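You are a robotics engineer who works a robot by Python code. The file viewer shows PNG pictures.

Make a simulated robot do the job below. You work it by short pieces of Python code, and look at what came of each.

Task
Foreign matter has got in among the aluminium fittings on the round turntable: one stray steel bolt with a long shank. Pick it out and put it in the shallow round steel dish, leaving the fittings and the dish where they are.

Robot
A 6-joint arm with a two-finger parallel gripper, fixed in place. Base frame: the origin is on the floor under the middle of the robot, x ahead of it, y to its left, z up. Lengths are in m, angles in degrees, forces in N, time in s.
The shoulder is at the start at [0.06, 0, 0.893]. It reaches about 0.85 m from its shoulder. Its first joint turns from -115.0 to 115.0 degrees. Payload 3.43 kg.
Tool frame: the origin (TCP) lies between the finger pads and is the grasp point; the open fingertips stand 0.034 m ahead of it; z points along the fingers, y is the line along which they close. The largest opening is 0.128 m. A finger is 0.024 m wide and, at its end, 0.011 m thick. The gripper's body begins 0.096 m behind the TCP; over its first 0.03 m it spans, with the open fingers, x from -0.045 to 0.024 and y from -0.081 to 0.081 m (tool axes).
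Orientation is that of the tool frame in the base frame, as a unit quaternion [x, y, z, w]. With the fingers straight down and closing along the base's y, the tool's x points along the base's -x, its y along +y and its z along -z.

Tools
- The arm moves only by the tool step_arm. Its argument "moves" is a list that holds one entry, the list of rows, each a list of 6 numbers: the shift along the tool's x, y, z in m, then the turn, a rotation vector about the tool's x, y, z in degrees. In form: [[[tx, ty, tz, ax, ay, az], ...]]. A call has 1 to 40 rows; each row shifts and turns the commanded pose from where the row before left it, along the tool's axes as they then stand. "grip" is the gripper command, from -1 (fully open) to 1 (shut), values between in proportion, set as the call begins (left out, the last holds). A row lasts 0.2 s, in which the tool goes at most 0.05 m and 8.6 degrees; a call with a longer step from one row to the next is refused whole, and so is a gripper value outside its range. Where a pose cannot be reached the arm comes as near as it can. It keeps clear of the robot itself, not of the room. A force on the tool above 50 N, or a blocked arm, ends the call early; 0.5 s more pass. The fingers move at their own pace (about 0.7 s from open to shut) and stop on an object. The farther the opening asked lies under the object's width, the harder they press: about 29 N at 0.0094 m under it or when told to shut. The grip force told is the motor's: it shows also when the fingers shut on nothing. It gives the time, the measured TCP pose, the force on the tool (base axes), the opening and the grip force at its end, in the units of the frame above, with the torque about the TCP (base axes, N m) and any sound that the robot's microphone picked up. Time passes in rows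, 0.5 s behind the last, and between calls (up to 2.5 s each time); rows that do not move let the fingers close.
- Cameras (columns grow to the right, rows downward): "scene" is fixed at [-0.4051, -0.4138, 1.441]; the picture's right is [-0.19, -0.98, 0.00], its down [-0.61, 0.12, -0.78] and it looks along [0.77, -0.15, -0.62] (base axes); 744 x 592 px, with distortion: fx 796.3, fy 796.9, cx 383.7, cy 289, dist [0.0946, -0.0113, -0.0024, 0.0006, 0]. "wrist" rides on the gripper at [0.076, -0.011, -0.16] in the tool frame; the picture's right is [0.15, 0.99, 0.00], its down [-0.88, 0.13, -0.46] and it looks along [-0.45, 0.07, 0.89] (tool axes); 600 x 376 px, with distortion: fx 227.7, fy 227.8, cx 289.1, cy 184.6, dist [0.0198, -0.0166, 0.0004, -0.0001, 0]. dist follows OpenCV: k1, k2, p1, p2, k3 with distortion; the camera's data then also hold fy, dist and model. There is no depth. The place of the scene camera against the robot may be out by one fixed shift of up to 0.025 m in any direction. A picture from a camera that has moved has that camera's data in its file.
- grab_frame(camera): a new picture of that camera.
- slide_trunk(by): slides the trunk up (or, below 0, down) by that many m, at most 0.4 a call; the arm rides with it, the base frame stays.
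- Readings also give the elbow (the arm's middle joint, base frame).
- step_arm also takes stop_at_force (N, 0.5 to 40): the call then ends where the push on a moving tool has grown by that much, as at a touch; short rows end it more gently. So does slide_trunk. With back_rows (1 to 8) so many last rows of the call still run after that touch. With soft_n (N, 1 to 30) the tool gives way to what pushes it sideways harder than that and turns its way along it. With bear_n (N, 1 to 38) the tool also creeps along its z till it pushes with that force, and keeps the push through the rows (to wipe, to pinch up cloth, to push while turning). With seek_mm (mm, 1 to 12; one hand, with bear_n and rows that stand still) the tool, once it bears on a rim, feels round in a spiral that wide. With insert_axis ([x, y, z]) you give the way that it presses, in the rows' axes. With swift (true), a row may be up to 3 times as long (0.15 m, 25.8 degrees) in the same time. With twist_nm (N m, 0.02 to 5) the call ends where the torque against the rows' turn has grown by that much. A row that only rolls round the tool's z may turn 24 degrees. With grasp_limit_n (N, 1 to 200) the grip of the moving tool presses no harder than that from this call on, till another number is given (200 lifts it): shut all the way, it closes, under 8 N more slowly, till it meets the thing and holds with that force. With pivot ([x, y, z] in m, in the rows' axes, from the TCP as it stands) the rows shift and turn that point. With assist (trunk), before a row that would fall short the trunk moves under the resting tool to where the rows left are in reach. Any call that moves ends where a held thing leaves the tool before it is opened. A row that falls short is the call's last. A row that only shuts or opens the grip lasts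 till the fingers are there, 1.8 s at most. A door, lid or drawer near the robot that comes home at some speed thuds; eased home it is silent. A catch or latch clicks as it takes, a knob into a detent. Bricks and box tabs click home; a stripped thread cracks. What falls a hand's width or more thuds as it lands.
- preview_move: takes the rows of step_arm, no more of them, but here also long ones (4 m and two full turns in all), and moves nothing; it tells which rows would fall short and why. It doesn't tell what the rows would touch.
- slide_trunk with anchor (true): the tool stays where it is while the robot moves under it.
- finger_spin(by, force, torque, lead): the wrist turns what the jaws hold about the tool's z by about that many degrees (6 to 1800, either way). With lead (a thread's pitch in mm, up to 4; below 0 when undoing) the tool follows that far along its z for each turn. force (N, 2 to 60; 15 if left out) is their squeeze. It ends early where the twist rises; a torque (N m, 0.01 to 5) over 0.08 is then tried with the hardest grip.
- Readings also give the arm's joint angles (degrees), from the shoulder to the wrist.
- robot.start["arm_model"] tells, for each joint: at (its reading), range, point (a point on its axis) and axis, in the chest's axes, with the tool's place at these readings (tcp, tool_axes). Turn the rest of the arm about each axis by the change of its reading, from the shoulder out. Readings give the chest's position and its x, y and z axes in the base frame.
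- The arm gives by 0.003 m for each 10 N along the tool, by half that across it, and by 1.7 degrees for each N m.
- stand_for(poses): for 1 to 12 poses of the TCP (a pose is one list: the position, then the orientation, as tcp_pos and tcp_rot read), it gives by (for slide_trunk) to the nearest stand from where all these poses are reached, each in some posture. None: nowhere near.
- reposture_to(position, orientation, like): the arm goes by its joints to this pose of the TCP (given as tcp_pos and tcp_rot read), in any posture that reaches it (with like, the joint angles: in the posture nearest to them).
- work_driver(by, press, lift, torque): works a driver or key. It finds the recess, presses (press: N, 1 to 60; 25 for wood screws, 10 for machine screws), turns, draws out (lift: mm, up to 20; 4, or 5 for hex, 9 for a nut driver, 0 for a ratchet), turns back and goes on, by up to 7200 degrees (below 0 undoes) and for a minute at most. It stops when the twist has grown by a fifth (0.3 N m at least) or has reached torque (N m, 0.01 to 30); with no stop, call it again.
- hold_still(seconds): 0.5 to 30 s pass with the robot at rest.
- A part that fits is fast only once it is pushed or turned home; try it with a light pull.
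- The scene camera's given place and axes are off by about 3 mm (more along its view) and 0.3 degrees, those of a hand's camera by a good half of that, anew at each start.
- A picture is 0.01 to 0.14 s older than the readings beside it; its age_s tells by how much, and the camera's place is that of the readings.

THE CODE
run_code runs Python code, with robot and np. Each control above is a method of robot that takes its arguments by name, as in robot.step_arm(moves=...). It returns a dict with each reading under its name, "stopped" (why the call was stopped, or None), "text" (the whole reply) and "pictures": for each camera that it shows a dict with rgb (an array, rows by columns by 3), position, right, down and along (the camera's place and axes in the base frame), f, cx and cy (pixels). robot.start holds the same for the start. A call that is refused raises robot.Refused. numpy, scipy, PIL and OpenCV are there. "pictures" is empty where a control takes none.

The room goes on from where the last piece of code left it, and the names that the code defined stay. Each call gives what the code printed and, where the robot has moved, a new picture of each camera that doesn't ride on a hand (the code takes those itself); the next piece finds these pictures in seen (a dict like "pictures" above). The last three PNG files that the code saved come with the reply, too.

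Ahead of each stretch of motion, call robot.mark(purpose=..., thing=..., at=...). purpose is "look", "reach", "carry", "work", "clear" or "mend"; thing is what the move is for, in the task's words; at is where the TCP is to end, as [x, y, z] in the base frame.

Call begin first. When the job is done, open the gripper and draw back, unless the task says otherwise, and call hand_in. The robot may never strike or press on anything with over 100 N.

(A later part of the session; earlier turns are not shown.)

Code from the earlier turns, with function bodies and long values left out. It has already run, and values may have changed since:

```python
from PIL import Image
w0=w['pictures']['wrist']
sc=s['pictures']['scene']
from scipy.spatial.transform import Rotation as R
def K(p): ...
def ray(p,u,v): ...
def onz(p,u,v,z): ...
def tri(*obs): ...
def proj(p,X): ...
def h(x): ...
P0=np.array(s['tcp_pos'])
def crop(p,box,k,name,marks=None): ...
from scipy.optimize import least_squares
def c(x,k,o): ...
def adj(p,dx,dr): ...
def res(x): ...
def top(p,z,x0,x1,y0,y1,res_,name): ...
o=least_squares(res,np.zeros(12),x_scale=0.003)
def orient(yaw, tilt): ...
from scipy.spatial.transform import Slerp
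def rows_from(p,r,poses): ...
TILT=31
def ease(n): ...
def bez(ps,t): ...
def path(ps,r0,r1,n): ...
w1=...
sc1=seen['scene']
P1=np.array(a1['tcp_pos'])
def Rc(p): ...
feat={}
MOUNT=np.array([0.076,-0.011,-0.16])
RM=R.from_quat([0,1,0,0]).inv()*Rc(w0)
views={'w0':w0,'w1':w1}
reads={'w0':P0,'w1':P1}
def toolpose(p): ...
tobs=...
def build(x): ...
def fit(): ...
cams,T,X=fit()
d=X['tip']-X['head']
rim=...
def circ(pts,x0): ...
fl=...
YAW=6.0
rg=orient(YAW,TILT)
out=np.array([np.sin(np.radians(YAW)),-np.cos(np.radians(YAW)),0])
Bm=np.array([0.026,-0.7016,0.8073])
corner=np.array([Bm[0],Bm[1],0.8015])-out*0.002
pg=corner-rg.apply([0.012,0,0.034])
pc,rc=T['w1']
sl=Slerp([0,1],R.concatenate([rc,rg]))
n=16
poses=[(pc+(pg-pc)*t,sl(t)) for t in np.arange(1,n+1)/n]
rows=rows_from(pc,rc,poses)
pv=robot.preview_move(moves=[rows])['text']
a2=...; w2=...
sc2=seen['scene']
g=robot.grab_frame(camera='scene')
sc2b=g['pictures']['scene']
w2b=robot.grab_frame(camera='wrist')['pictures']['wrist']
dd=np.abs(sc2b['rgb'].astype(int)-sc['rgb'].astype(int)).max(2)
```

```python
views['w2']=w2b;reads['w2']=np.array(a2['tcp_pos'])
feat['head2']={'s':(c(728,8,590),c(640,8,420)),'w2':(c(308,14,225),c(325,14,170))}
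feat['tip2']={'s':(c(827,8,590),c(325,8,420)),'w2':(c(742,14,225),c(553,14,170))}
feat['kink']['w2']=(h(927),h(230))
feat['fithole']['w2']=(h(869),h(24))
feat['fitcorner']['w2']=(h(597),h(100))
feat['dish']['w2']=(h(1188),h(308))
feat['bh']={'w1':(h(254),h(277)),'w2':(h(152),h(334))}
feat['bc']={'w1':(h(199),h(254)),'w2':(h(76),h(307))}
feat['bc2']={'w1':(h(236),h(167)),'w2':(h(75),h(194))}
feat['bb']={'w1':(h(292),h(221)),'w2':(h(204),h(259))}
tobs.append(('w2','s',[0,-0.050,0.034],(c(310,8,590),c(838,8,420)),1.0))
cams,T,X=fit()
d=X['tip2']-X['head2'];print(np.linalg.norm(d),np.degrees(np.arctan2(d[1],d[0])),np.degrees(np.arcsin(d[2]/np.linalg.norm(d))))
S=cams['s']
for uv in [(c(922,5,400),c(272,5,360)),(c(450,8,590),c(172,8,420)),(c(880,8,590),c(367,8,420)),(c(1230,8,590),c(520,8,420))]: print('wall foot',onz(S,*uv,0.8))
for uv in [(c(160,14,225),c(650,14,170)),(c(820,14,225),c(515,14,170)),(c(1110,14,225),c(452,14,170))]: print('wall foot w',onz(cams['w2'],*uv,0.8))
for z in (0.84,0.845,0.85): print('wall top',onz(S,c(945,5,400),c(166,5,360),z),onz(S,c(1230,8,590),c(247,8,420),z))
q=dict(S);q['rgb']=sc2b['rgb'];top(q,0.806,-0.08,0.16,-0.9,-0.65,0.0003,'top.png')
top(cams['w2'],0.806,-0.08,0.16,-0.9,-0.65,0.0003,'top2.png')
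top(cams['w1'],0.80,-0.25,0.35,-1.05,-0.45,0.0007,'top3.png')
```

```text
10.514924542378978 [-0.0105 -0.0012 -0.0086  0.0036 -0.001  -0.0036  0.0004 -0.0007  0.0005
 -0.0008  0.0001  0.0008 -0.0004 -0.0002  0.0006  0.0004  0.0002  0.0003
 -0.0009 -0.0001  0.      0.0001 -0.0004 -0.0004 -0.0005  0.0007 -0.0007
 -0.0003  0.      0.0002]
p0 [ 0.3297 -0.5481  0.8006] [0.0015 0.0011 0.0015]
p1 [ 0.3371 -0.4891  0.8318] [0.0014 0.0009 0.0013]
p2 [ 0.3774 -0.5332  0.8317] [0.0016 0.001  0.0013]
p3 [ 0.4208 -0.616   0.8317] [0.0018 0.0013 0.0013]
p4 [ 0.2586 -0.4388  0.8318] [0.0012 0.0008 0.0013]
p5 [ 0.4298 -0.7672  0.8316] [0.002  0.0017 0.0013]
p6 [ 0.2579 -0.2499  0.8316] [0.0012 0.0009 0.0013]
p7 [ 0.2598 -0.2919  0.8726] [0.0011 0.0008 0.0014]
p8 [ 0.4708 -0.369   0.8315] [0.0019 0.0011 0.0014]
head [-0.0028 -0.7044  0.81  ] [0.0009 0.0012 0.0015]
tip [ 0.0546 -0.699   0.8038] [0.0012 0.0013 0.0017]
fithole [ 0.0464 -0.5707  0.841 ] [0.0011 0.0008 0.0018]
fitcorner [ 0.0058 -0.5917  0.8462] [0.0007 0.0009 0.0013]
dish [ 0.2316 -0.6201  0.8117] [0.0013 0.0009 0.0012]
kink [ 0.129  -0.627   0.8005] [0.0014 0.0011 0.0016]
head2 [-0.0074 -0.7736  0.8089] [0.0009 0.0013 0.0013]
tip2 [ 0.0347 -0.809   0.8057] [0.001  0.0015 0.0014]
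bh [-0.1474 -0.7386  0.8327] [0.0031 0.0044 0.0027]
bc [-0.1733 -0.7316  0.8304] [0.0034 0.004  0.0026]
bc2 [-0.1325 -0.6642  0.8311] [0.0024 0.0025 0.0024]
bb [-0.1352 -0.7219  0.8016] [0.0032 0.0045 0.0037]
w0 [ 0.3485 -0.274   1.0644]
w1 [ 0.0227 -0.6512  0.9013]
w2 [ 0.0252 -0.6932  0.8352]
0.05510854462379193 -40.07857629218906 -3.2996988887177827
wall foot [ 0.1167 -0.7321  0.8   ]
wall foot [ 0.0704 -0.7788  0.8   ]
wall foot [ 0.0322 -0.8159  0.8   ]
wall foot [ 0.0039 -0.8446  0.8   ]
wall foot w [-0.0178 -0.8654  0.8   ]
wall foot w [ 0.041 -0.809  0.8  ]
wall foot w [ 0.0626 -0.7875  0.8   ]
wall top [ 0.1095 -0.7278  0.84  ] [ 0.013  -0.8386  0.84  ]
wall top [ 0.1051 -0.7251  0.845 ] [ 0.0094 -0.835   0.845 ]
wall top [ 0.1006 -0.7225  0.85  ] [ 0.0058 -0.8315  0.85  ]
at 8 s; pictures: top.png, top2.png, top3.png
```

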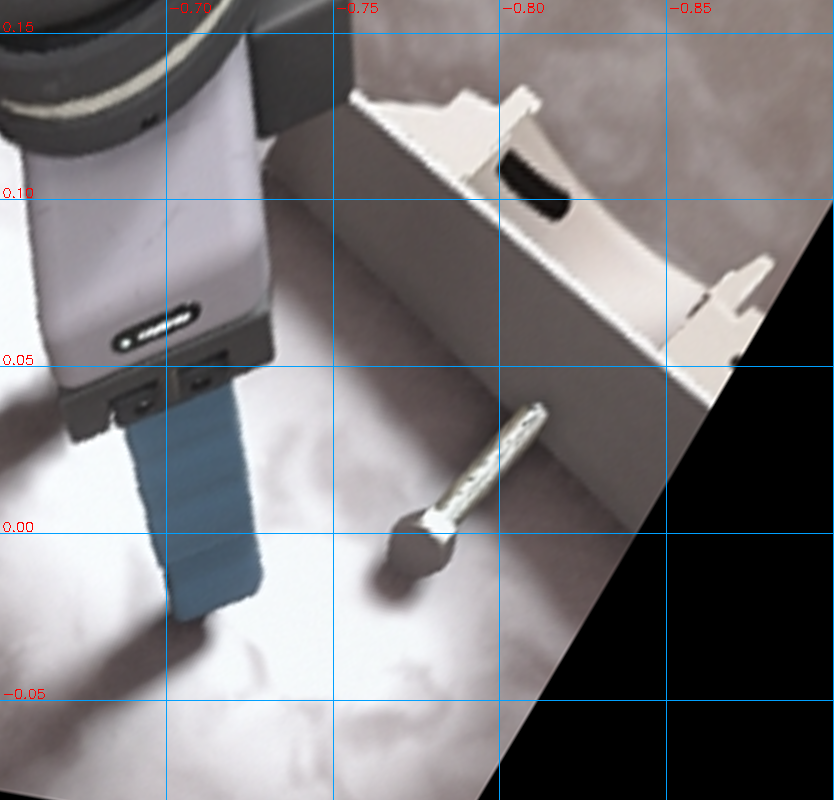

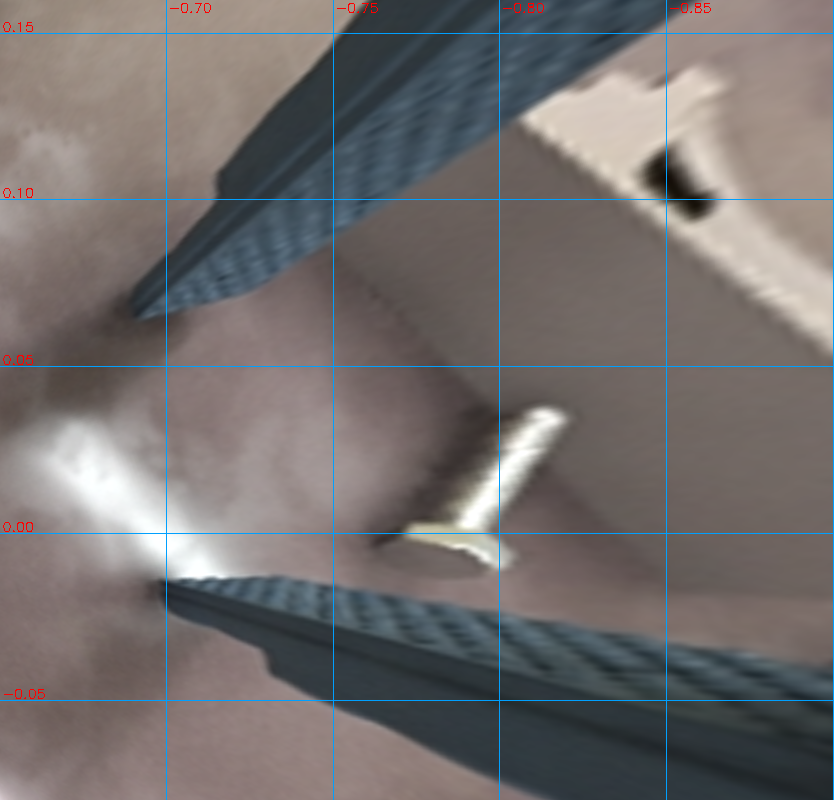

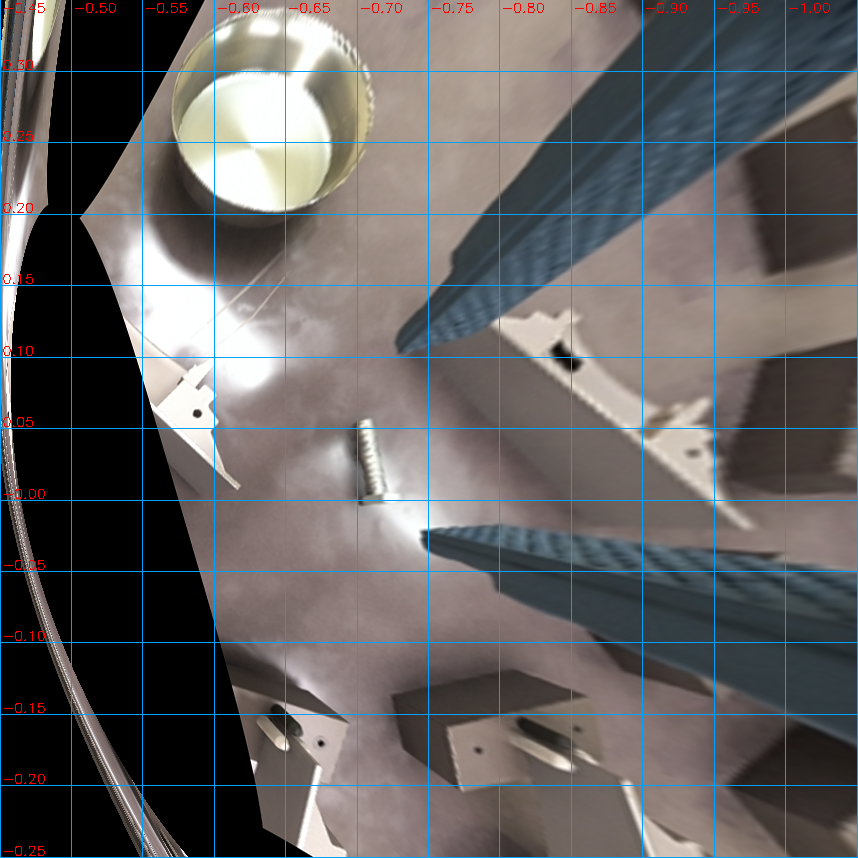

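```python
b2=X['tip2']-X['head2'];b2/=np.linalg.norm(b2)
def onplane(p,uv,P,n):
    o_,d_=ray(p,*uv);return o_+d_*((P-o_)@n)/(d_@n)
n2=np.cross([0,0,1],b2);n2/=np.linalg.norm(n2)
for uv in [(638,608),(692,580),(780,606),(815,662),(760,700),(672,672)]:
    Q=onplane(S,(c(uv[0],8,590),c(uv[1],8,420)),X['head2'],b2)-X['head2'];print('hex',round(Q@n2,4),round(Q[2],4))
print('shank',np.linalg.norm(onz(S,c(740,8,590),c(450,8,420),0.807)-onz(S,c(826,8,590),c(478,8,420),0.807)))
H=np.array([X[k][:2] for k in('p1','p2','p3','p4','p5','bh')]+[onz(S,h(732),h(1126),0.8317)[:2],onz(S,h(609),h(983),0.8317)[:2],onz(S,h(1374),h(515),0.8317)[:2]])
oc=least_squares(lambda x:np.linalg.norm(H-x[:2],axis=1)-x[2],[0.14,-0.7,0.3]);print(oc.x,oc.fun);C=oc.x[:2]
def pol(Q): return round(float(np.linalg.norm(Q[:2]-C)),3),round(float(np.degrees(np.arctan2(*(Q[:2]-C)[::-1]))),1)
for nm,uv in [('f10 in',(579,674)),('f10 out',(230,628)),('f11 in',(595,886)),('f11 out',(156,1006)),('f9 in',(692,521)),('f12 in',(797,1110))]:
    Q=onz(S,h(uv[0]),h(uv[1]),0.88);print(nm,Q,pol(Q))
for uv in [(516,768),(593,776),(618,666)]:
    Q=onz(S,h(uv[0]),h(uv[1]),0.8317);print('block',Q,pol(Q))
print('loose1',onz(S,h(645),h(832),0.835))
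def box(lo,hi): return np.array([[x,y,z] for x in(lo[0],hi[0]) for y in(lo[1],hi[1]) for z in(lo[2],hi[2])])
cambox=MOUNT+RM.apply(box([-0.012,-0.021,-0.025],[0.030,0.021,0.0]))
for nm,im,k,bx in(('a.png',sc1,'w1',(340,240,620,500)),('b.png',sc2b,'w2',(390,280,670,540))):
    q=dict(S);q['rgb']=im['rgb']
    crop(q,bx,4,nm,proj(q,T[k][0]+T[k][1].apply(np.vstack([cambox,box([-0.024,-0.081,-0.126],[0.024,0.081,-0.096])]))))
```

```text
hex 0.01 -0.001
hex 0.0056 0.0066
hex -0.0038 0.0079
hex -0.0091 0.0016
hex -0.0051 -0.0076
hex 0.0045 -0.0088
shank 0.009682039662417206
[ 0.1426 -0.7069  0.2925] [-0.0005 -0.0005  0.0001 -0.0004  0.0008 -0.0008  0.0009  0.0004 -0.    ]
f10 in [ 0.209  -0.4347  0.88  ] (0.28, 76.3)
f10 out [ 0.2822 -0.2568  0.88  ] (0.471, 72.8)
f11 in [ 0.0658 -0.4277  0.88  ] (0.29, 105.4)
f11 out [ 0.0389 -0.2444  0.88  ] (0.474, 102.6)
f9 in [ 0.3298 -0.5128  0.88  ] (0.27, 46.0)
f12 in [-0.0618 -0.4933  0.88  ] (0.296, 133.7)
block [ 0.1962 -0.3966  0.8317] (0.315, 80.2)
block [ 0.1823 -0.4357  0.8317] (0.274, 81.7)
block [ 0.2661 -0.4588  0.8317] (0.277, 63.5)
loose1 [ 0.1349 -0.457   0.835 ]
at 8 s; pictures: a.png, b.png
```

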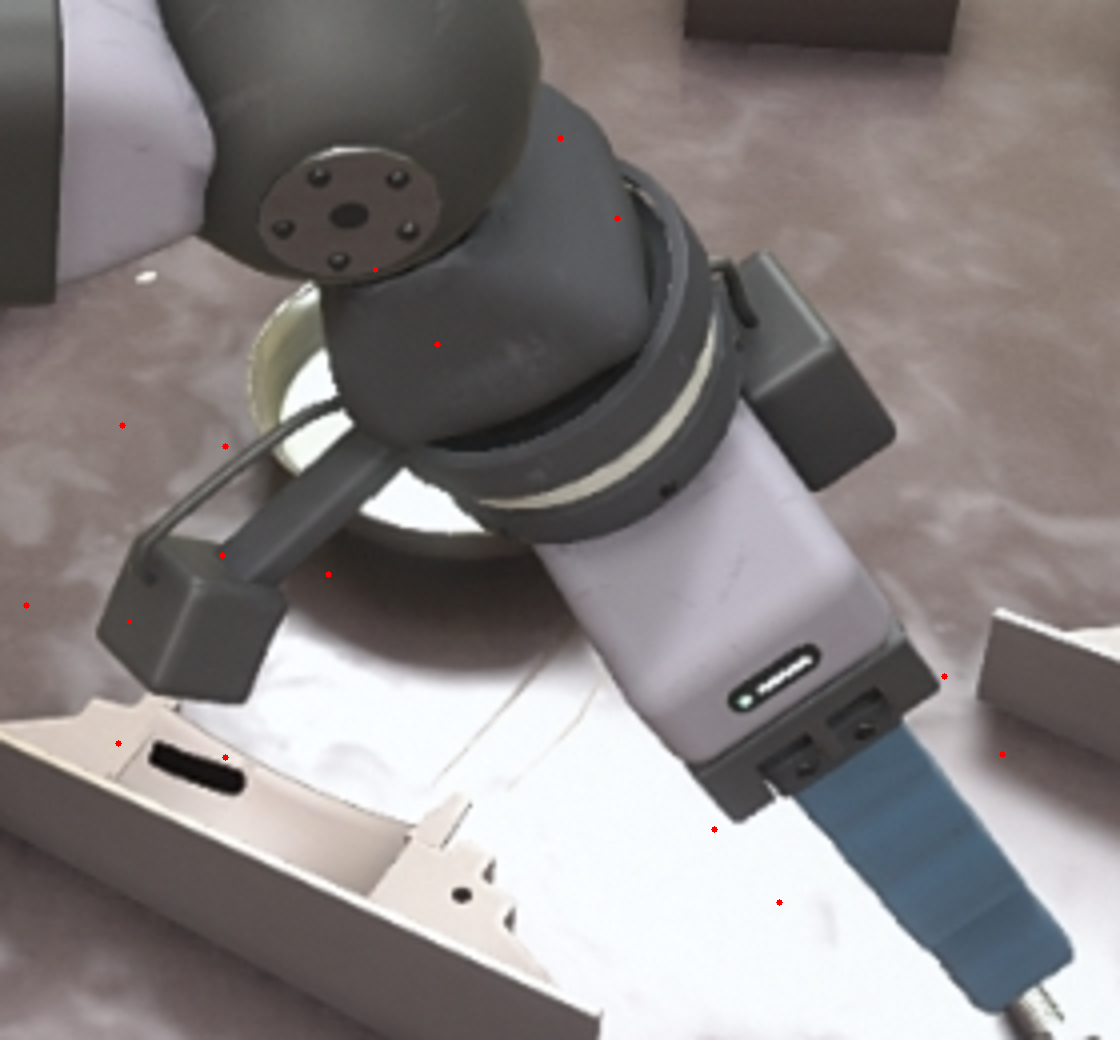

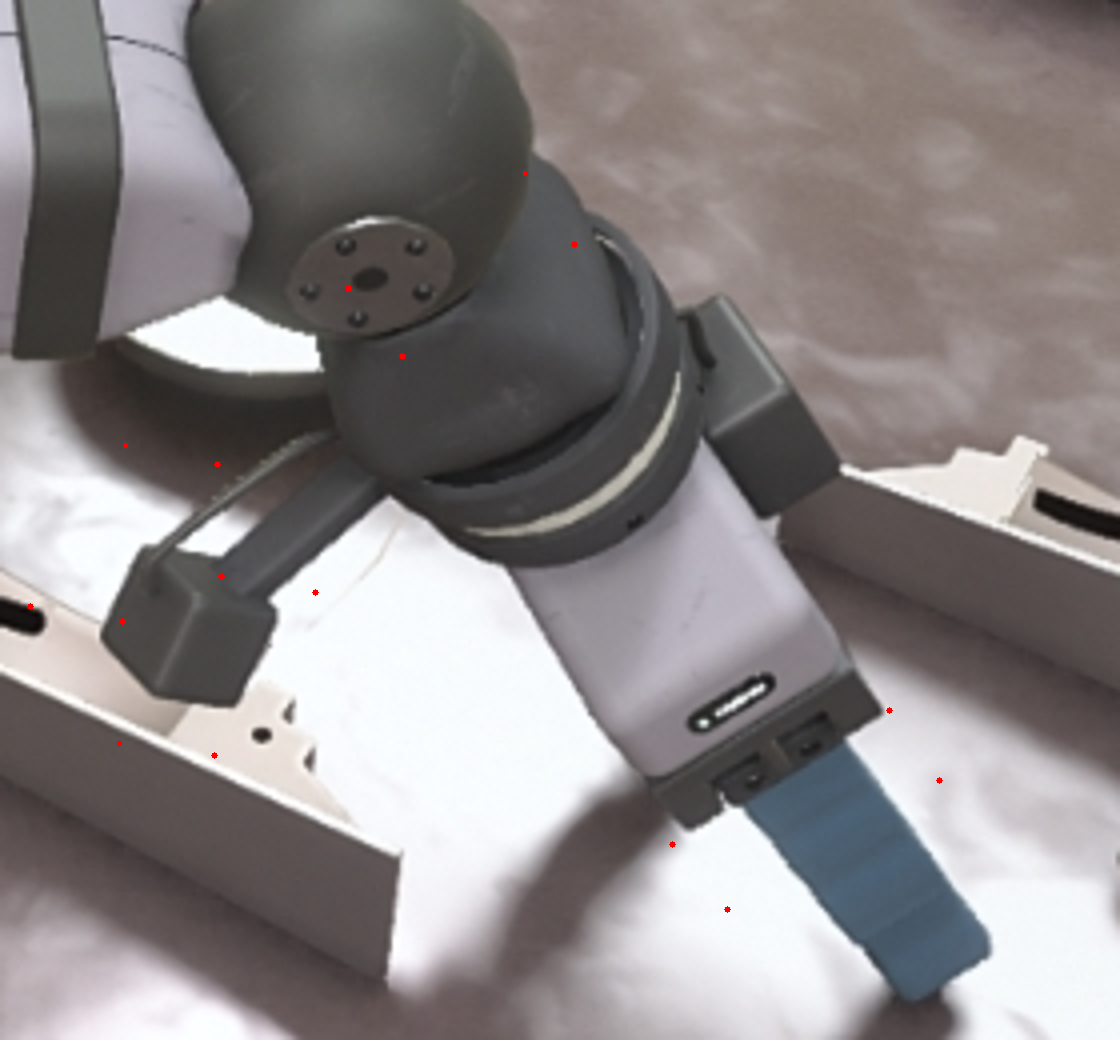

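```python
from scipy.spatial import cKDTree
def fill(lo,hi,st=0.004):
    ax=[np.linspace(l,h_,max(2,int(np.ceil((h_-l)/st))+1)) for l,h_ in zip(lo,hi)]
    G=np.stack(np.meshgrid(*ax,indexing='ij'),-1)
    m=np.ones(G.shape[:3],bool);m[1:-1,1:-1,1:-1]=False
    return G[m]
def slab(a,b,w0_,w1_,ztop):
    a=np.array(a);b=np.array(b);L=np.linalg.norm(b-a);u=(b-a)/L;v=np.array([-u[1],u[0]])
    G=fill([0,w0_,0.8],[L,w1_,ztop]);return np.c_[a+G[:,:1]*u+G[:,1:2]*v,G[:,2]]
st=np.vstack([slab((0.208,-0.440),(0.2822,-0.2568),-0.008,0.008,0.882),slab((0.220,-0.405),(0.275,-0.275),-0.004,0.045,0.878),slab((0.1823,-0.4357),(0.2661,-0.4588),0,0.042,0.833)])
env=[]
for k in range(12):
    r=R.from_euler('z',30*k,degrees=True);env.append(r.apply(st-[*C,0])+[*C,0])
env.append(slab((0.135,-0.457),(0.004,-0.594),-0.004,0.05,0.847))
env.append(slab((0.117,-0.732),(-0.02,-0.867),-0.008,0.05,0.847))
D=np.array([0.2315,-0.620,0.8118])
an=np.linspace(0,2*np.pi,120)
for f in np.linspace(0,1,6): env.append(np.c_[D[0]+(0.05+0.01*f)*np.cos(an),D[1]+(0.05+0.01*f)*np.sin(an),np.full(120,0.812+0.019*f)])
tree=cKDTree(np.vstack(env))
def hand(g):
    f=np.vstack([fill([-0.012,g/2,0.005],[0.012,g/2+0.011,0.034]),fill([-0.016,g/2,-0.096],[0.016,g/2+0.017,0.005])])
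    return {'fing':np.vstack([f,f*[1,-1,1]]),'body':fill([-0.045,-0.081,-0.165],[0.025,0.081,-0.096],0.006),'flange':fill([-0.045,-0.045,-0.30],[0.045,0.045,-0.165],0.008),'cam':MOUNT+RM.apply(fill([-0.015,-0.015,-0.028],[0.015,0.015,0.002]))}
def clear(poses,g):
    o_={}
    for k,Pt in hand(g).items():
        W=np.vstack([p+r.apply(Pt) for p,r in poses]);o_[k]=(round(float(tree.query(W)[0].min()),3),round(float(W[:,2].min()),4))
    return o_
def hd(a): return np.array([np.cos(np.radians(a)),np.sin(np.radians(a)),0])
def grasp2(heading,tilt,Hd,fw=0.0055,z=0.801):
    r=orient(heading+90,tilt);cn=np.array([Hd[0],Hd[1],z])+hd(heading)*fw+hd(heading+90)*0.0013
    return cn-r.apply([0.012,0,0.034]),r
for tilt in(48,50,53,55,58):
    for heading in(-62,-65,-68,-72):
        p,r=grasp2(heading,tilt,X['head2']);wr=p-r.apply([0,0,0.251])
        print(tilt,heading,'reach %.3f'%np.linalg.norm(wr-[0.059,0.001,1.005]),'wz %.3f'%wr[2],clear([(p,r)],0.044))
for tilt in(45,50,55):
    for heading in(-65,-70,-75,-80,-110):
        r=orient(heading+90,tilt);Hd=D-hd(heading+25)*0.022
        p,r=grasp2(heading,tilt,Hd,z=0.8135);print('dish',tilt,heading,clear([(p,r)],0.032))
```

```text
48 -62 reach 0.620 wz 1.001 {'fing': (0.019, 0.801), 'body': (0.04, 0.8783), 'flange': (0.028, 0.9096), 'cam': (0.01, 0.8667)}
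48 -65 reach 0.613 wz 1.001 {'fing': (0.018, 0.801), 'body': (0.04, 0.8783), 'flange': (0.029, 0.9096), 'cam': (0.019, 0.8667)}
48 -68 reach 0.607 wz 1.001 {'fing': (0.017, 0.801), 'body': (0.038, 0.8783), 'flange': (0.03, 0.9096), 'cam': (0.029, 0.8667)}
48 -72 reach 0.599 wz 1.001 {'fing': (0.015, 0.801), 'body': (0.035, 0.8783), 'flange': (0.035, 0.9096), 'cam': (0.041, 0.8667)}
50 -62 reach 0.615 wz 0.993 {'fing': (0.02, 0.801), 'body': (0.036, 0.8746), 'flange': (0.022, 0.9036), 'cam': (0.011, 0.86)}
50 -65 reach 0.608 wz 0.993 {'fing': (0.019, 0.801), 'body': (0.034, 0.8746), 'flange': (0.022, 0.9036), 'cam': (0.02, 0.86)}
50 -68 reach 0.601 wz 0.993 {'fing': (0.017, 0.801), 'body': (0.032, 0.8746), 'flange': (0.024, 0.9036), 'cam': (0.03, 0.86)}
50 -72 reach 0.593 wz 0.993 {'fing': (0.016, 0.801), 'body': (0.029, 0.8746), 'flange': (0.03, 0.9036), 'cam': (0.036, 0.86)}
53 -62 reach 0.608 wz 0.982 {'fing': (0.021, 0.801), 'body': (0.026, 0.8689), 'flange': (0.012, 0.8944), 'cam': (0.013, 0.8499)}
53 -65 reach 0.600 wz 0.982 {'fing': (0.019, 0.801), 'body': (0.024, 0.8689), 'flange': (0.012, 0.8944), 'cam': (0.021, 0.8499)}
53 -68 reach 0.594 wz 0.982 {'fing': (0.018, 0.801), 'body': (0.022, 0.8689), 'flange': (0.016, 0.8944), 'cam': (0.022, 0.8499)}
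53 -72 reach 0.585 wz 0.982 {'fing': (0.017, 0.801), 'body': (0.019, 0.8689), 'flange': (0.025, 0.8944), 'cam': (0.025, 0.8499)}
55 -62 reach 0.604 wz 0.974 {'fing': (0.021, 0.801), 'body': (0.019, 0.8649), 'flange': (0.006, 0.8881), 'cam': (0.013, 0.843)}
55 -65 reach 0.596 wz 0.974 {'fing': (0.02, 0.801), 'body': (0.018, 0.8649), 'flange': (0.006, 0.8881), 'cam': (0.014, 0.843)}
55 -68 reach 0.589 wz 0.974 {'fing': (0.019, 0.801), 'body': (0.016, 0.8649), 'flange': (0.012, 0.8881), 'cam': (0.015, 0.843)}
55 -72 reach 0.580 wz 0.974 {'fing': (0.017, 0.801), 'body': (0.013, 0.8649), 'flange': (0.024, 0.8881), 'cam': (0.018, 0.843)}
58 -62 reach 0.598 wz 0.962 {'fing': (0.022, 0.801), 'body': (0.01, 0.8589), 'flange': (0.002, 0.8785), 'cam': (0.002, 0.8327)}
58 -65 reach 0.590 wz 0.962 {'fing': (0.021, 0.801), 'body': (0.008, 0.8589), 'flange': (0.004, 0.8785), 'cam': (0.003, 0.8327)}
58 -68 reach 0.583 wz 0.962 {'fing': (0.02, 0.801), 'body': (0.007, 0.8589), 'flange': (0.011, 0.8785), 'cam': (0.004, 0.8327)}
58 -72 reach 0.574 wz 0.962 {'fing': (0.018, 0.801), 'body': (0.005, 0.8589), 'flange': (0.023, 0.8785), 'cam': (0.009, 0.8327)}
dish 45 -65 {'fing': (0.004, 0.8135), 'body': (0.047, 0.8962), 'flange': (0.05, 0.9309), 'cam': (0.035, 0.8891)}
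dish 45 -70 {'fing': (0.004, 0.8135), 'body': (0.049, 0.8962), 'flange': (0.049, 0.9309), 'cam': (0.044, 0.8891)}
dish 45 -75 {'fing': (0.004, 0.8135), 'body': (0.049, 0.8962), 'flange': (0.049, 0.9309), 'cam': (0.028, 0.8891)}
dish 45 -80 {'fing': (0.004, 0.8135), 'body': (0.047, 0.8962), 'flange': (0.049, 0.9309), 'cam': (0.016, 0.8891)}
dish 45 -110 {'fing': (0.004, 0.8135), 'body': (0.024, 0.8962), 'flange': (0.054, 0.9309), 'cam': (0.04, 0.8891)}
dish 50 -65 {'fing': (0.002, 0.8135), 'body': (0.033, 0.8871), 'flange': (0.037, 0.9161), 'cam': (0.027, 0.8725)}
dish 50 -70 {'fing': (0.001, 0.8135), 'body': (0.036, 0.8871), 'flange': (0.034, 0.9161), 'cam': (0.032, 0.8725)}
dish 50 -75 {'fing': (0.002, 0.8135), 'body': (0.038, 0.8871), 'flange': (0.034, 0.9161), 'cam': (0.017, 0.8725)}
dish 50 -80 {'fing': (0.002, 0.8135), 'body': (0.039, 0.8871), 'flange': (0.034, 0.9161), 'cam': (0.001, 0.8725)}
dish 50 -110 {'fing': (0.002, 0.8135), 'body': (0.012, 0.8871), 'flange': (0.039, 0.9161), 'cam': (0.035, 0.8725)}
dish 55 -65 {'fing': (0.001, 0.8135), 'body': (0.019, 0.8774), 'flange': (0.028, 0.9006), 'cam': (0.021, 0.8555)}
dish 55 -70 {'fing': (0.001, 0.8135), 'body': (0.021, 0.8774), 'flange': (0.02, 0.9006), 'cam': (0.023, 0.8555)}
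dish 55 -75 {'fing': (0.001, 0.8135), 'body': (0.023, 0.8774), 'flange': (0.019, 0.9006), 'cam': (0.015, 0.8555)}
dish 55 -80 {'fing': (0.001, 0.8135), 'body': (0.024, 0.8774), 'flange': (0.019, 0.9006), 'cam': (0.001, 0.8555)}
dish 55 -110 {'fing': (0.0, 0.8135), 'body': (0.002, 0.8774), 'flange': (0.023, 0.9006), 'cam': (0.025, 0.8555)}
at 8 s; pictures: none, as the robot has not moved
```

```python
HEAD=-68;TILT=52
pg,rg=grasp2(HEAD,TILT,X['head2'])
robot.mark(purpose='mend',thing='stray steel bolt',at=[float(v) for v in pg])
a3=robot.slide_trunk(by=0.11);print(a3['text'])
w3=robot.grab_frame(camera='wrist')['pictures']['wrist']
def cur(a,w):
    p,r=toolpose(w);return (p+np.array(a['tcp_pos']))/2,R.concatenate([r,R.from_quat(a['tcp_rot'])]).mean()
pc,rc=cur(a3,w3)
pre=pg-hd(HEAD)*0.022+[0,0,0.028]
poses=path([pc,pre+[0,0.015,0.025],pre],rc,rg,10)
print(clear(poses,0.08))
rows=rows_from(pc,rc,poses)
pv=robot.preview_move(moves=[rows_from(pc,rc,poses+[(pg,rg)])])['text'];print(pv)
s3=robot.grab_frame(camera='scene')['pictures']['scene']
print('bolt in wrist at',proj(w3,np.array([X['head2'],X['tip2']]))*2)
Image.fromarray(w3['rgb']).resize((1200,752),Image.LANCZOS).save('w3.png')
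if 'every row' in pv and not a3['stopped']:
    a4=robot.step_arm(moves=[rows],grip=0.3);print(a4['text'],pre)
    w4=robot.grab_frame(camera='wrist')['pictures']['wrist']
    Image.fromarray(w4['rgb']).resize((1200,752),Image.LANCZOS).save('w4.png')
    crop(w4,(240,110,340,190),12,'a.png')
```

```text
time: 10.1
tcp_pos: [0.0236, -0.6937, 0.9433]
tcp_rot: [0.646, 0.716, -0.179, 0.196]
force: [-0.4, -0.8, 0.7]
torque: [-0.02, 0.03, -0.02]
grip_width: 0.08
finger_force: 0.1
joint angles: [94.9, 54.4, 0.0, 39.8, 6.4, 55.6, -12.9]
elbow: [0.0384, -0.2594, 1.1496]
trunk travel left (down, up): [-0.683, 0.307]
chest position: [-0.0009, 0.0006, 1.0038]
chest axes: [[1.0, 0.0, 0.0], [0.0, 1.0, 0.0], [0.0, 0.0, 1.0]]
{'fing': (0.031, 0.829), 'body': (0.034, 0.8988), 'flange': (0.049, 0.9255), 'cam': (0.041, 0.8813)}
every row is in reach
bolt in wrist at [[521.9026 244.7864]
 [571.3956 288.3635]]
time: 12.5
tcp_pos: [-0.0194, -0.7377, 0.8608]
tcp_rot: [0.503, 0.746, -0.244, 0.362]
force: [-0.8, 0.1, -0.1]
torque: [0.0, -0.02, 0.01]
grip_width: 0.0448
finger_force: 0.0
joint angles: [105.5, 64.4, 0.0, 48.1, 55.2, 35.7, -74.8]
elbow: [-0.014, -0.2723, 1.099]
joints allow a turn about the tool's z of: [240.0, -90.0]
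trunk travel left (down, up): [-0.683, 0.307]
chest position: [-0.0009, 0.0006, 1.0038]
chest axes: [[1.0, 0.0, 0.0], [0.0, 1.0, 0.0], [0.0, 0.0, 1.0]] [-0.0196 -0.7398  0.8594]
at 12 s; pictures: scene, w3.png, w4.png, a.png
```

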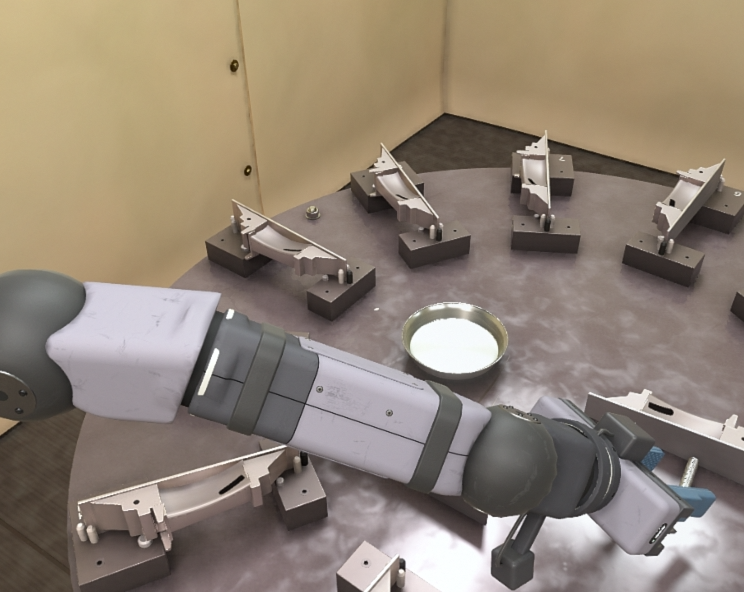

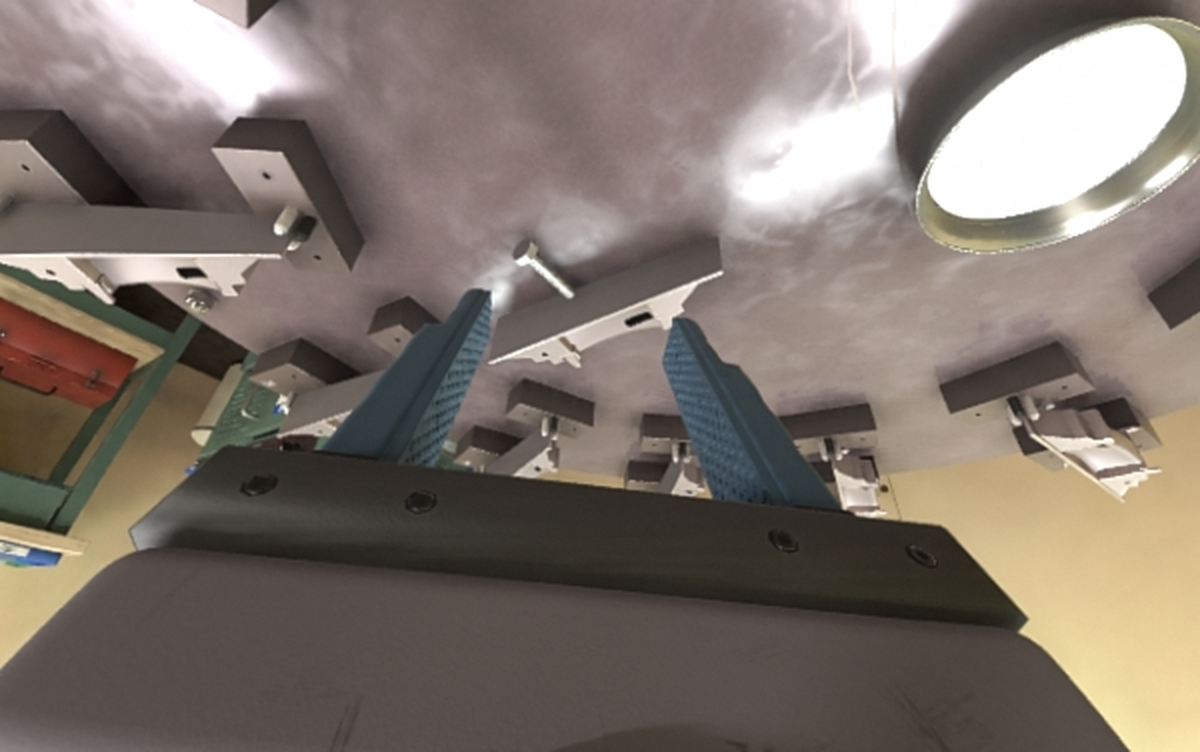

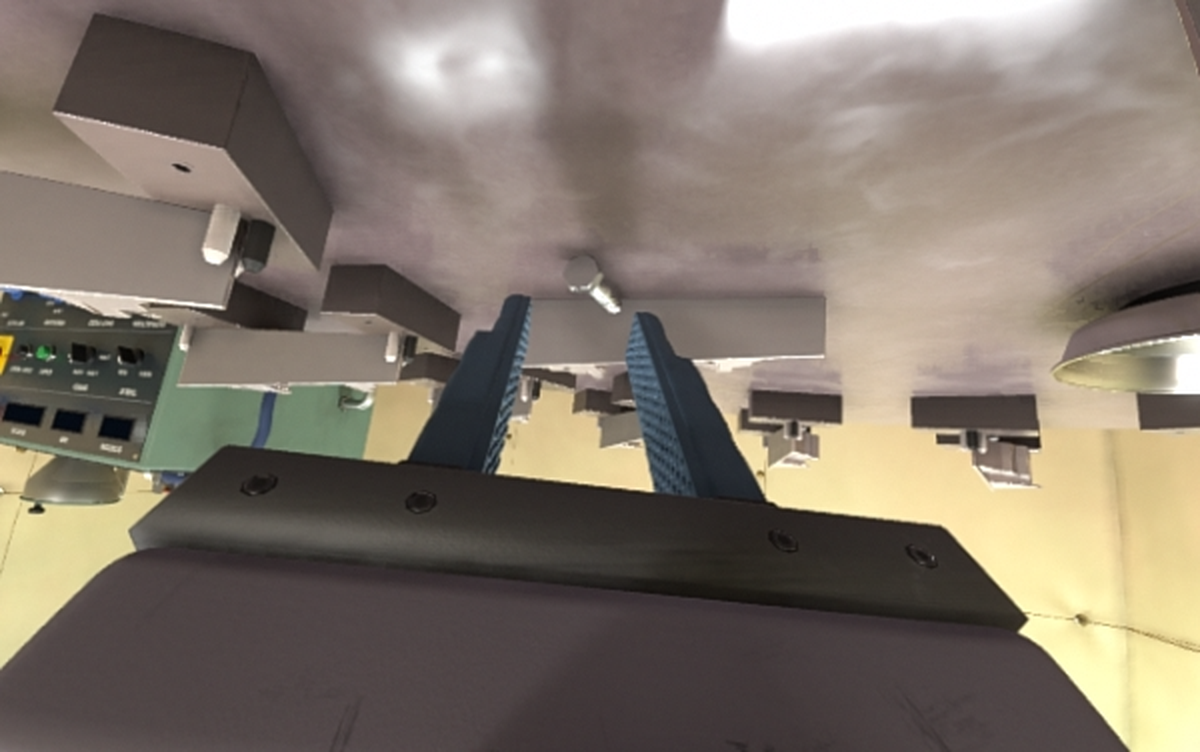

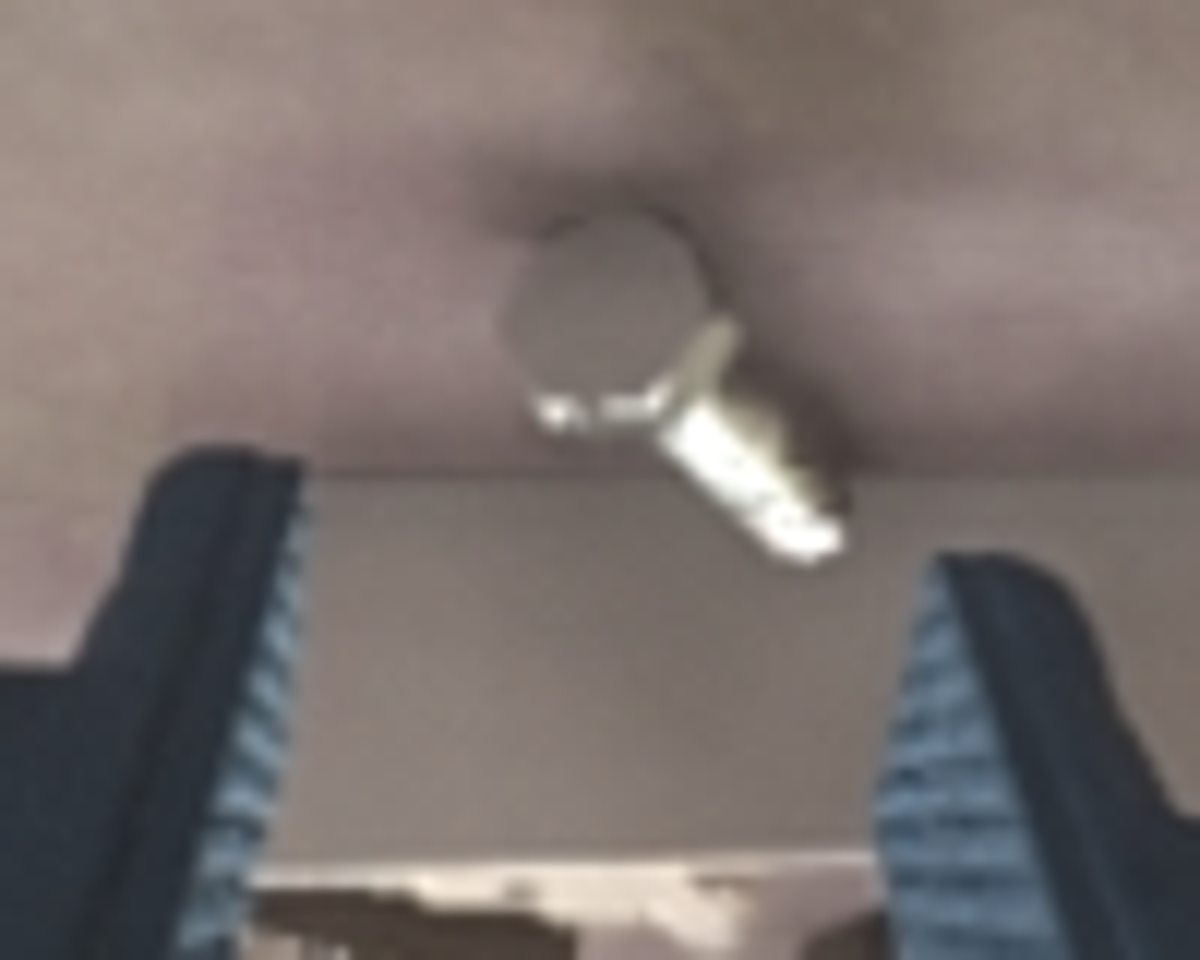

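```python
views['w3']=w3;reads['w3']=np.array(a3['tcp_pos']);views['w4']=w4;reads['w4']=np.array(a4['tcp_pos'])
feat['head2']['w4']=(c(606,12,240),c(306,12,110));feat['tip2']['w4']=(c(805,12,240),c(515,12,110))
feat['head2']['w3']=(h(522),h(248.5));feat['tip2']['w3']=(h(571),h(292))
feat['bh']['w3']=(h(266),h(175));feat['bh']['w4']=(h(181),h(168))
feat['bc']['w3']=(h(212),h(149));feat['bc']['w4']=(h(54),h(112))
feat['bb']['w3']=(h(304),h(120));feat['bb']['w4']=(h(253),h(53))
feat['kink']['w3']=(h(850),h(74))
cams,T,X=fit()
pc,rc=T['w4']
pg,rg=grasp2(HEAD,TILT,X['head2'],z=max(0.8005,X['head2'][2]-0.0078))
sl=Slerp([0,1],R.concatenate([rc,rg]));n=8
poses=[(pc+(pg-pc)*t,sl(t)) for t in np.arange(1,n+1)/n]
rows=rows_from(pc,rc,poses)
pv=robot.preview_move(moves=[rows])['text'];print(pv,pg,clear(poses,0.045))
if 'every row' in pv and np.linalg.norm(X['head2']-[-0.0074,-0.7736,0.8089])<0.003:
    robot.mark(purpose='reach',thing='stray steel bolt',at=[float(v) for v in pg])
    a5=robot.step_arm(moves=[rows],stop_at_force=4);print(a5['text'])
    w5=robot.grab_frame(camera='wrist')['pictures']['wrist']
    print(toolpose(w5)[0])
    crop(w5,(240,120,340,200),12,'a.png')
    s5=robot.grab_frame(camera='scene')['pictures']['scene'];crop(s5,(624,430,744,550),8,'b.png')
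```

```text
15.745796789484158 [-0.0109 -0.0012 -0.0084  0.0034 -0.001  -0.0037  0.0004 -0.0008  0.0003
 -0.001   0.0003  0.0008 -0.0004 -0.0003  0.0006  0.0003  0.0001  0.0003
 -0.0012 -0.0002  0.0003 -0.0001 -0.     -0.0006 -0.0007  0.0004 -0.0006
 -0.0004  0.0003  0.      0.0002  0.001  -0.0011  0.0005 -0.0006  0.0005
 -0.0006  0.0007 -0.0005 -0.0001 -0.0002  0.    ]
p0 [ 0.3298 -0.5483  0.8004] [0.0014 0.001  0.0014]
p1 [ 0.3371 -0.4892  0.8317] [0.0014 0.0009 0.0013]
p2 [ 0.3774 -0.5334  0.8316] [0.0015 0.001  0.0013]
p3 [ 0.4208 -0.6162  0.8316] [0.0017 0.0012 0.0013]
p4 [ 0.2586 -0.4389  0.8317] [0.0012 0.0008 0.0012]
p5 [ 0.4299 -0.7676  0.8315] [0.0019 0.0016 0.0013]
p6 [ 0.2578 -0.25    0.8315] [0.0011 0.0009 0.0012]
p7 [ 0.2598 -0.2919  0.8726] [0.0011 0.0008 0.0014]
p8 [ 0.4709 -0.3691  0.8315] [0.0018 0.0011 0.0013]
head [-0.0032 -0.7045  0.8103] [0.0008 0.0011 0.0014]
tip [ 0.0543 -0.6991  0.804 ] [0.0011 0.0012 0.0017]
fithole [ 0.0462 -0.5709  0.841 ] [0.0011 0.0008 0.0017]
fitcorner [ 0.0055 -0.5918  0.8464] [0.0006 0.0008 0.0013]
dish [ 0.2316 -0.6203  0.8117] [0.0013 0.0009 0.0012]
kink [ 0.1292 -0.6275  0.8002] [0.0012 0.0009 0.0014]
head2 [-0.0074 -0.7739  0.8086] [0.0007 0.0011 0.001 ]
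tip2 [ 0.0342 -0.8092  0.806 ] [0.0008 0.0013 0.0011]
bh [-0.1491 -0.7404  0.8319] [0.001  0.0016 0.0011]
bc [-0.1737 -0.732   0.8307] [0.0014 0.0018 0.0012]
bc2 [-0.1332 -0.6647  0.831 ] [0.0018 0.0019 0.0018]
bb [-0.1363 -0.7229  0.8011] [0.001  0.0015 0.0013]
w0 [ 0.3485 -0.2741  1.0644]
w1 [ 0.0224 -0.6513  0.9015]
w2 [ 0.025  -0.6934  0.8353]
w3 [ 0.0246 -0.6935  0.9438]
w4 [-0.0191 -0.7387  0.8613]
every row is in reach [-0.0114 -0.7605  0.8312] {'fing': (0.017, 0.8008), 'body': (0.026, 0.8706), 'flange': (0.018, 0.8973), 'cam': (0.026, 0.8531)}
time: 14.5
tcp_pos: [-0.0121, -0.7614, 0.8305]
tcp_rot: [0.501, 0.745, -0.247, 0.363]
force: [-0.3, 1.2, 0.6]
torque: [0.02, -0.02, 0.01]
grip_width: 0.0448
finger_force: 0.0
joint angles: [104.2, 75.2, 0.0, 32.8, 50.2, 37.2, -68.1]
elbow: [-0.0121, -0.2871, 1.0469]
joints allow a turn about the tool's z of: [240.0, -100.0]
trunk travel left (down, up): [-0.683, 0.307]
chest position: [-0.0009, 0.0007, 1.0038]
chest axes: [[1.0, 0.0, 0.0], [0.0, 1.0, -0.0001], [0.0, 0.0001, 1.0]]
[-0.0117 -0.7627  0.8297]
at 15 s; pictures: scene, a.png, b.png
```

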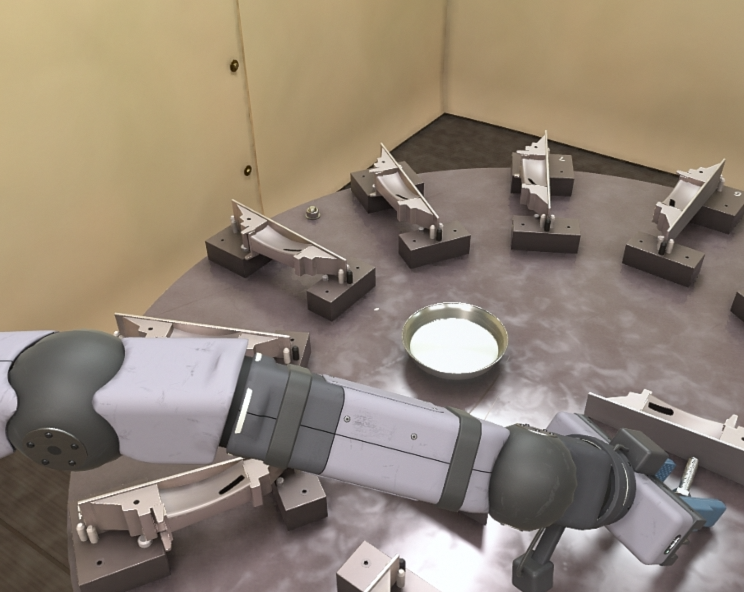

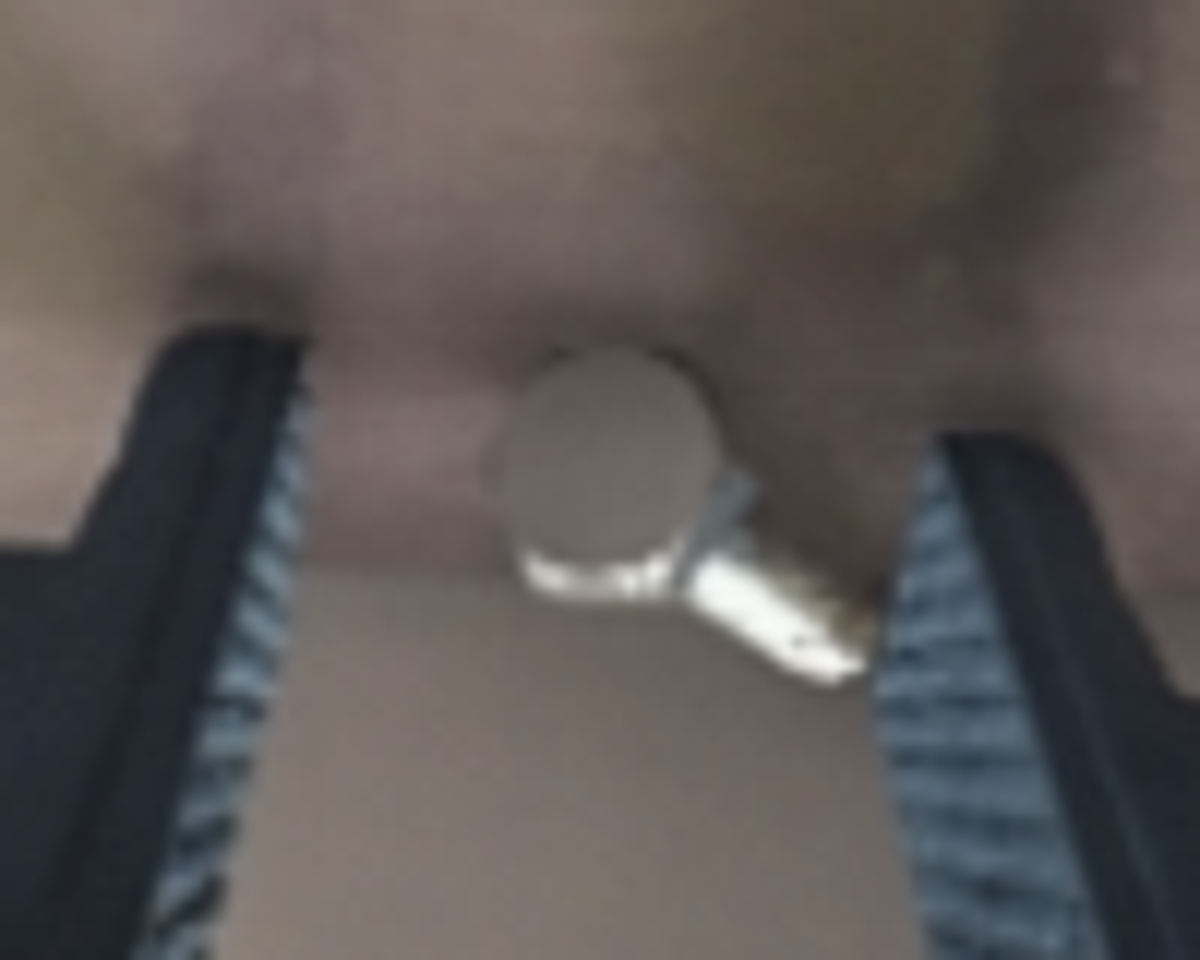

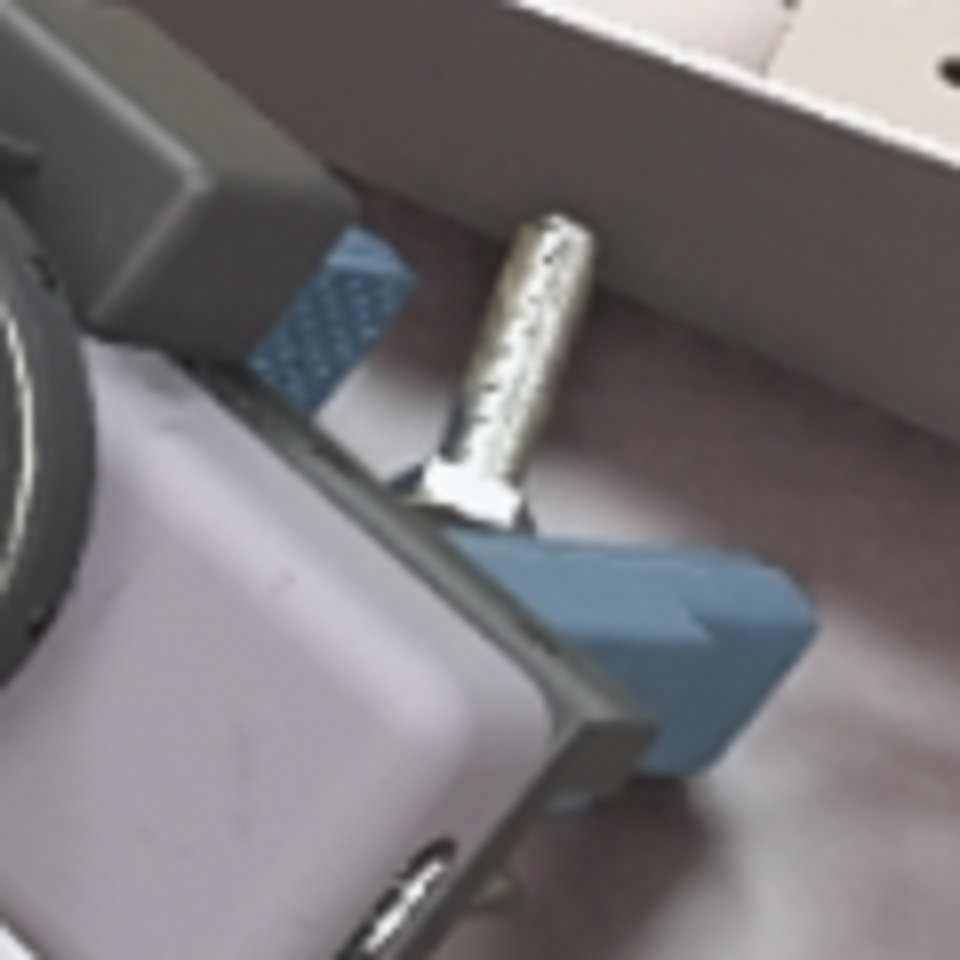

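```python
a6=robot.step_arm(moves=[[[0,0,0,0,0,0]]],grip=1,grasp_limit_n=22);print(a6['text'])
w6=robot.grab_frame(camera='wrist')['pictures']['wrist']
crop(w6,(240,120,340,200),12,'a.png')
s6=robot.grab_frame(camera='scene')['pictures']['scene'];crop(s6,(624,430,744,550),8,'b.png')
```

```text
time: 15.9
tcp_pos: [-0.0125, -0.7612, 0.8303]
tcp_rot: [0.501, 0.744, -0.247, 0.367]
force: [-1.0, 0.4, 2.8]
mean force: [0.36, 0.43, 1.75]
torque: [-0.03, -0.06, 0.01]
grip_width: 0.0188
finger_force: 20.0
joint angles: [104.3, 75.1, 0.0, 33.3, 51.3, 37.0, -69.1]
elbow: [-0.0113, -0.2874, 1.0483]
joints allow a turn about the tool's z of: [240.0, -100.0]
trunk travel left (down, up): [-0.683, 0.307]
chest position: [-0.001, 0.0009, 1.0038]
chest axes: [[1.0, 0.0, 0.0001], [0.0, 1.0, -0.0003], [-0.0001, 0.0003, 1.0]]
at 16 s; pictures: scene, a.png, b.png
```

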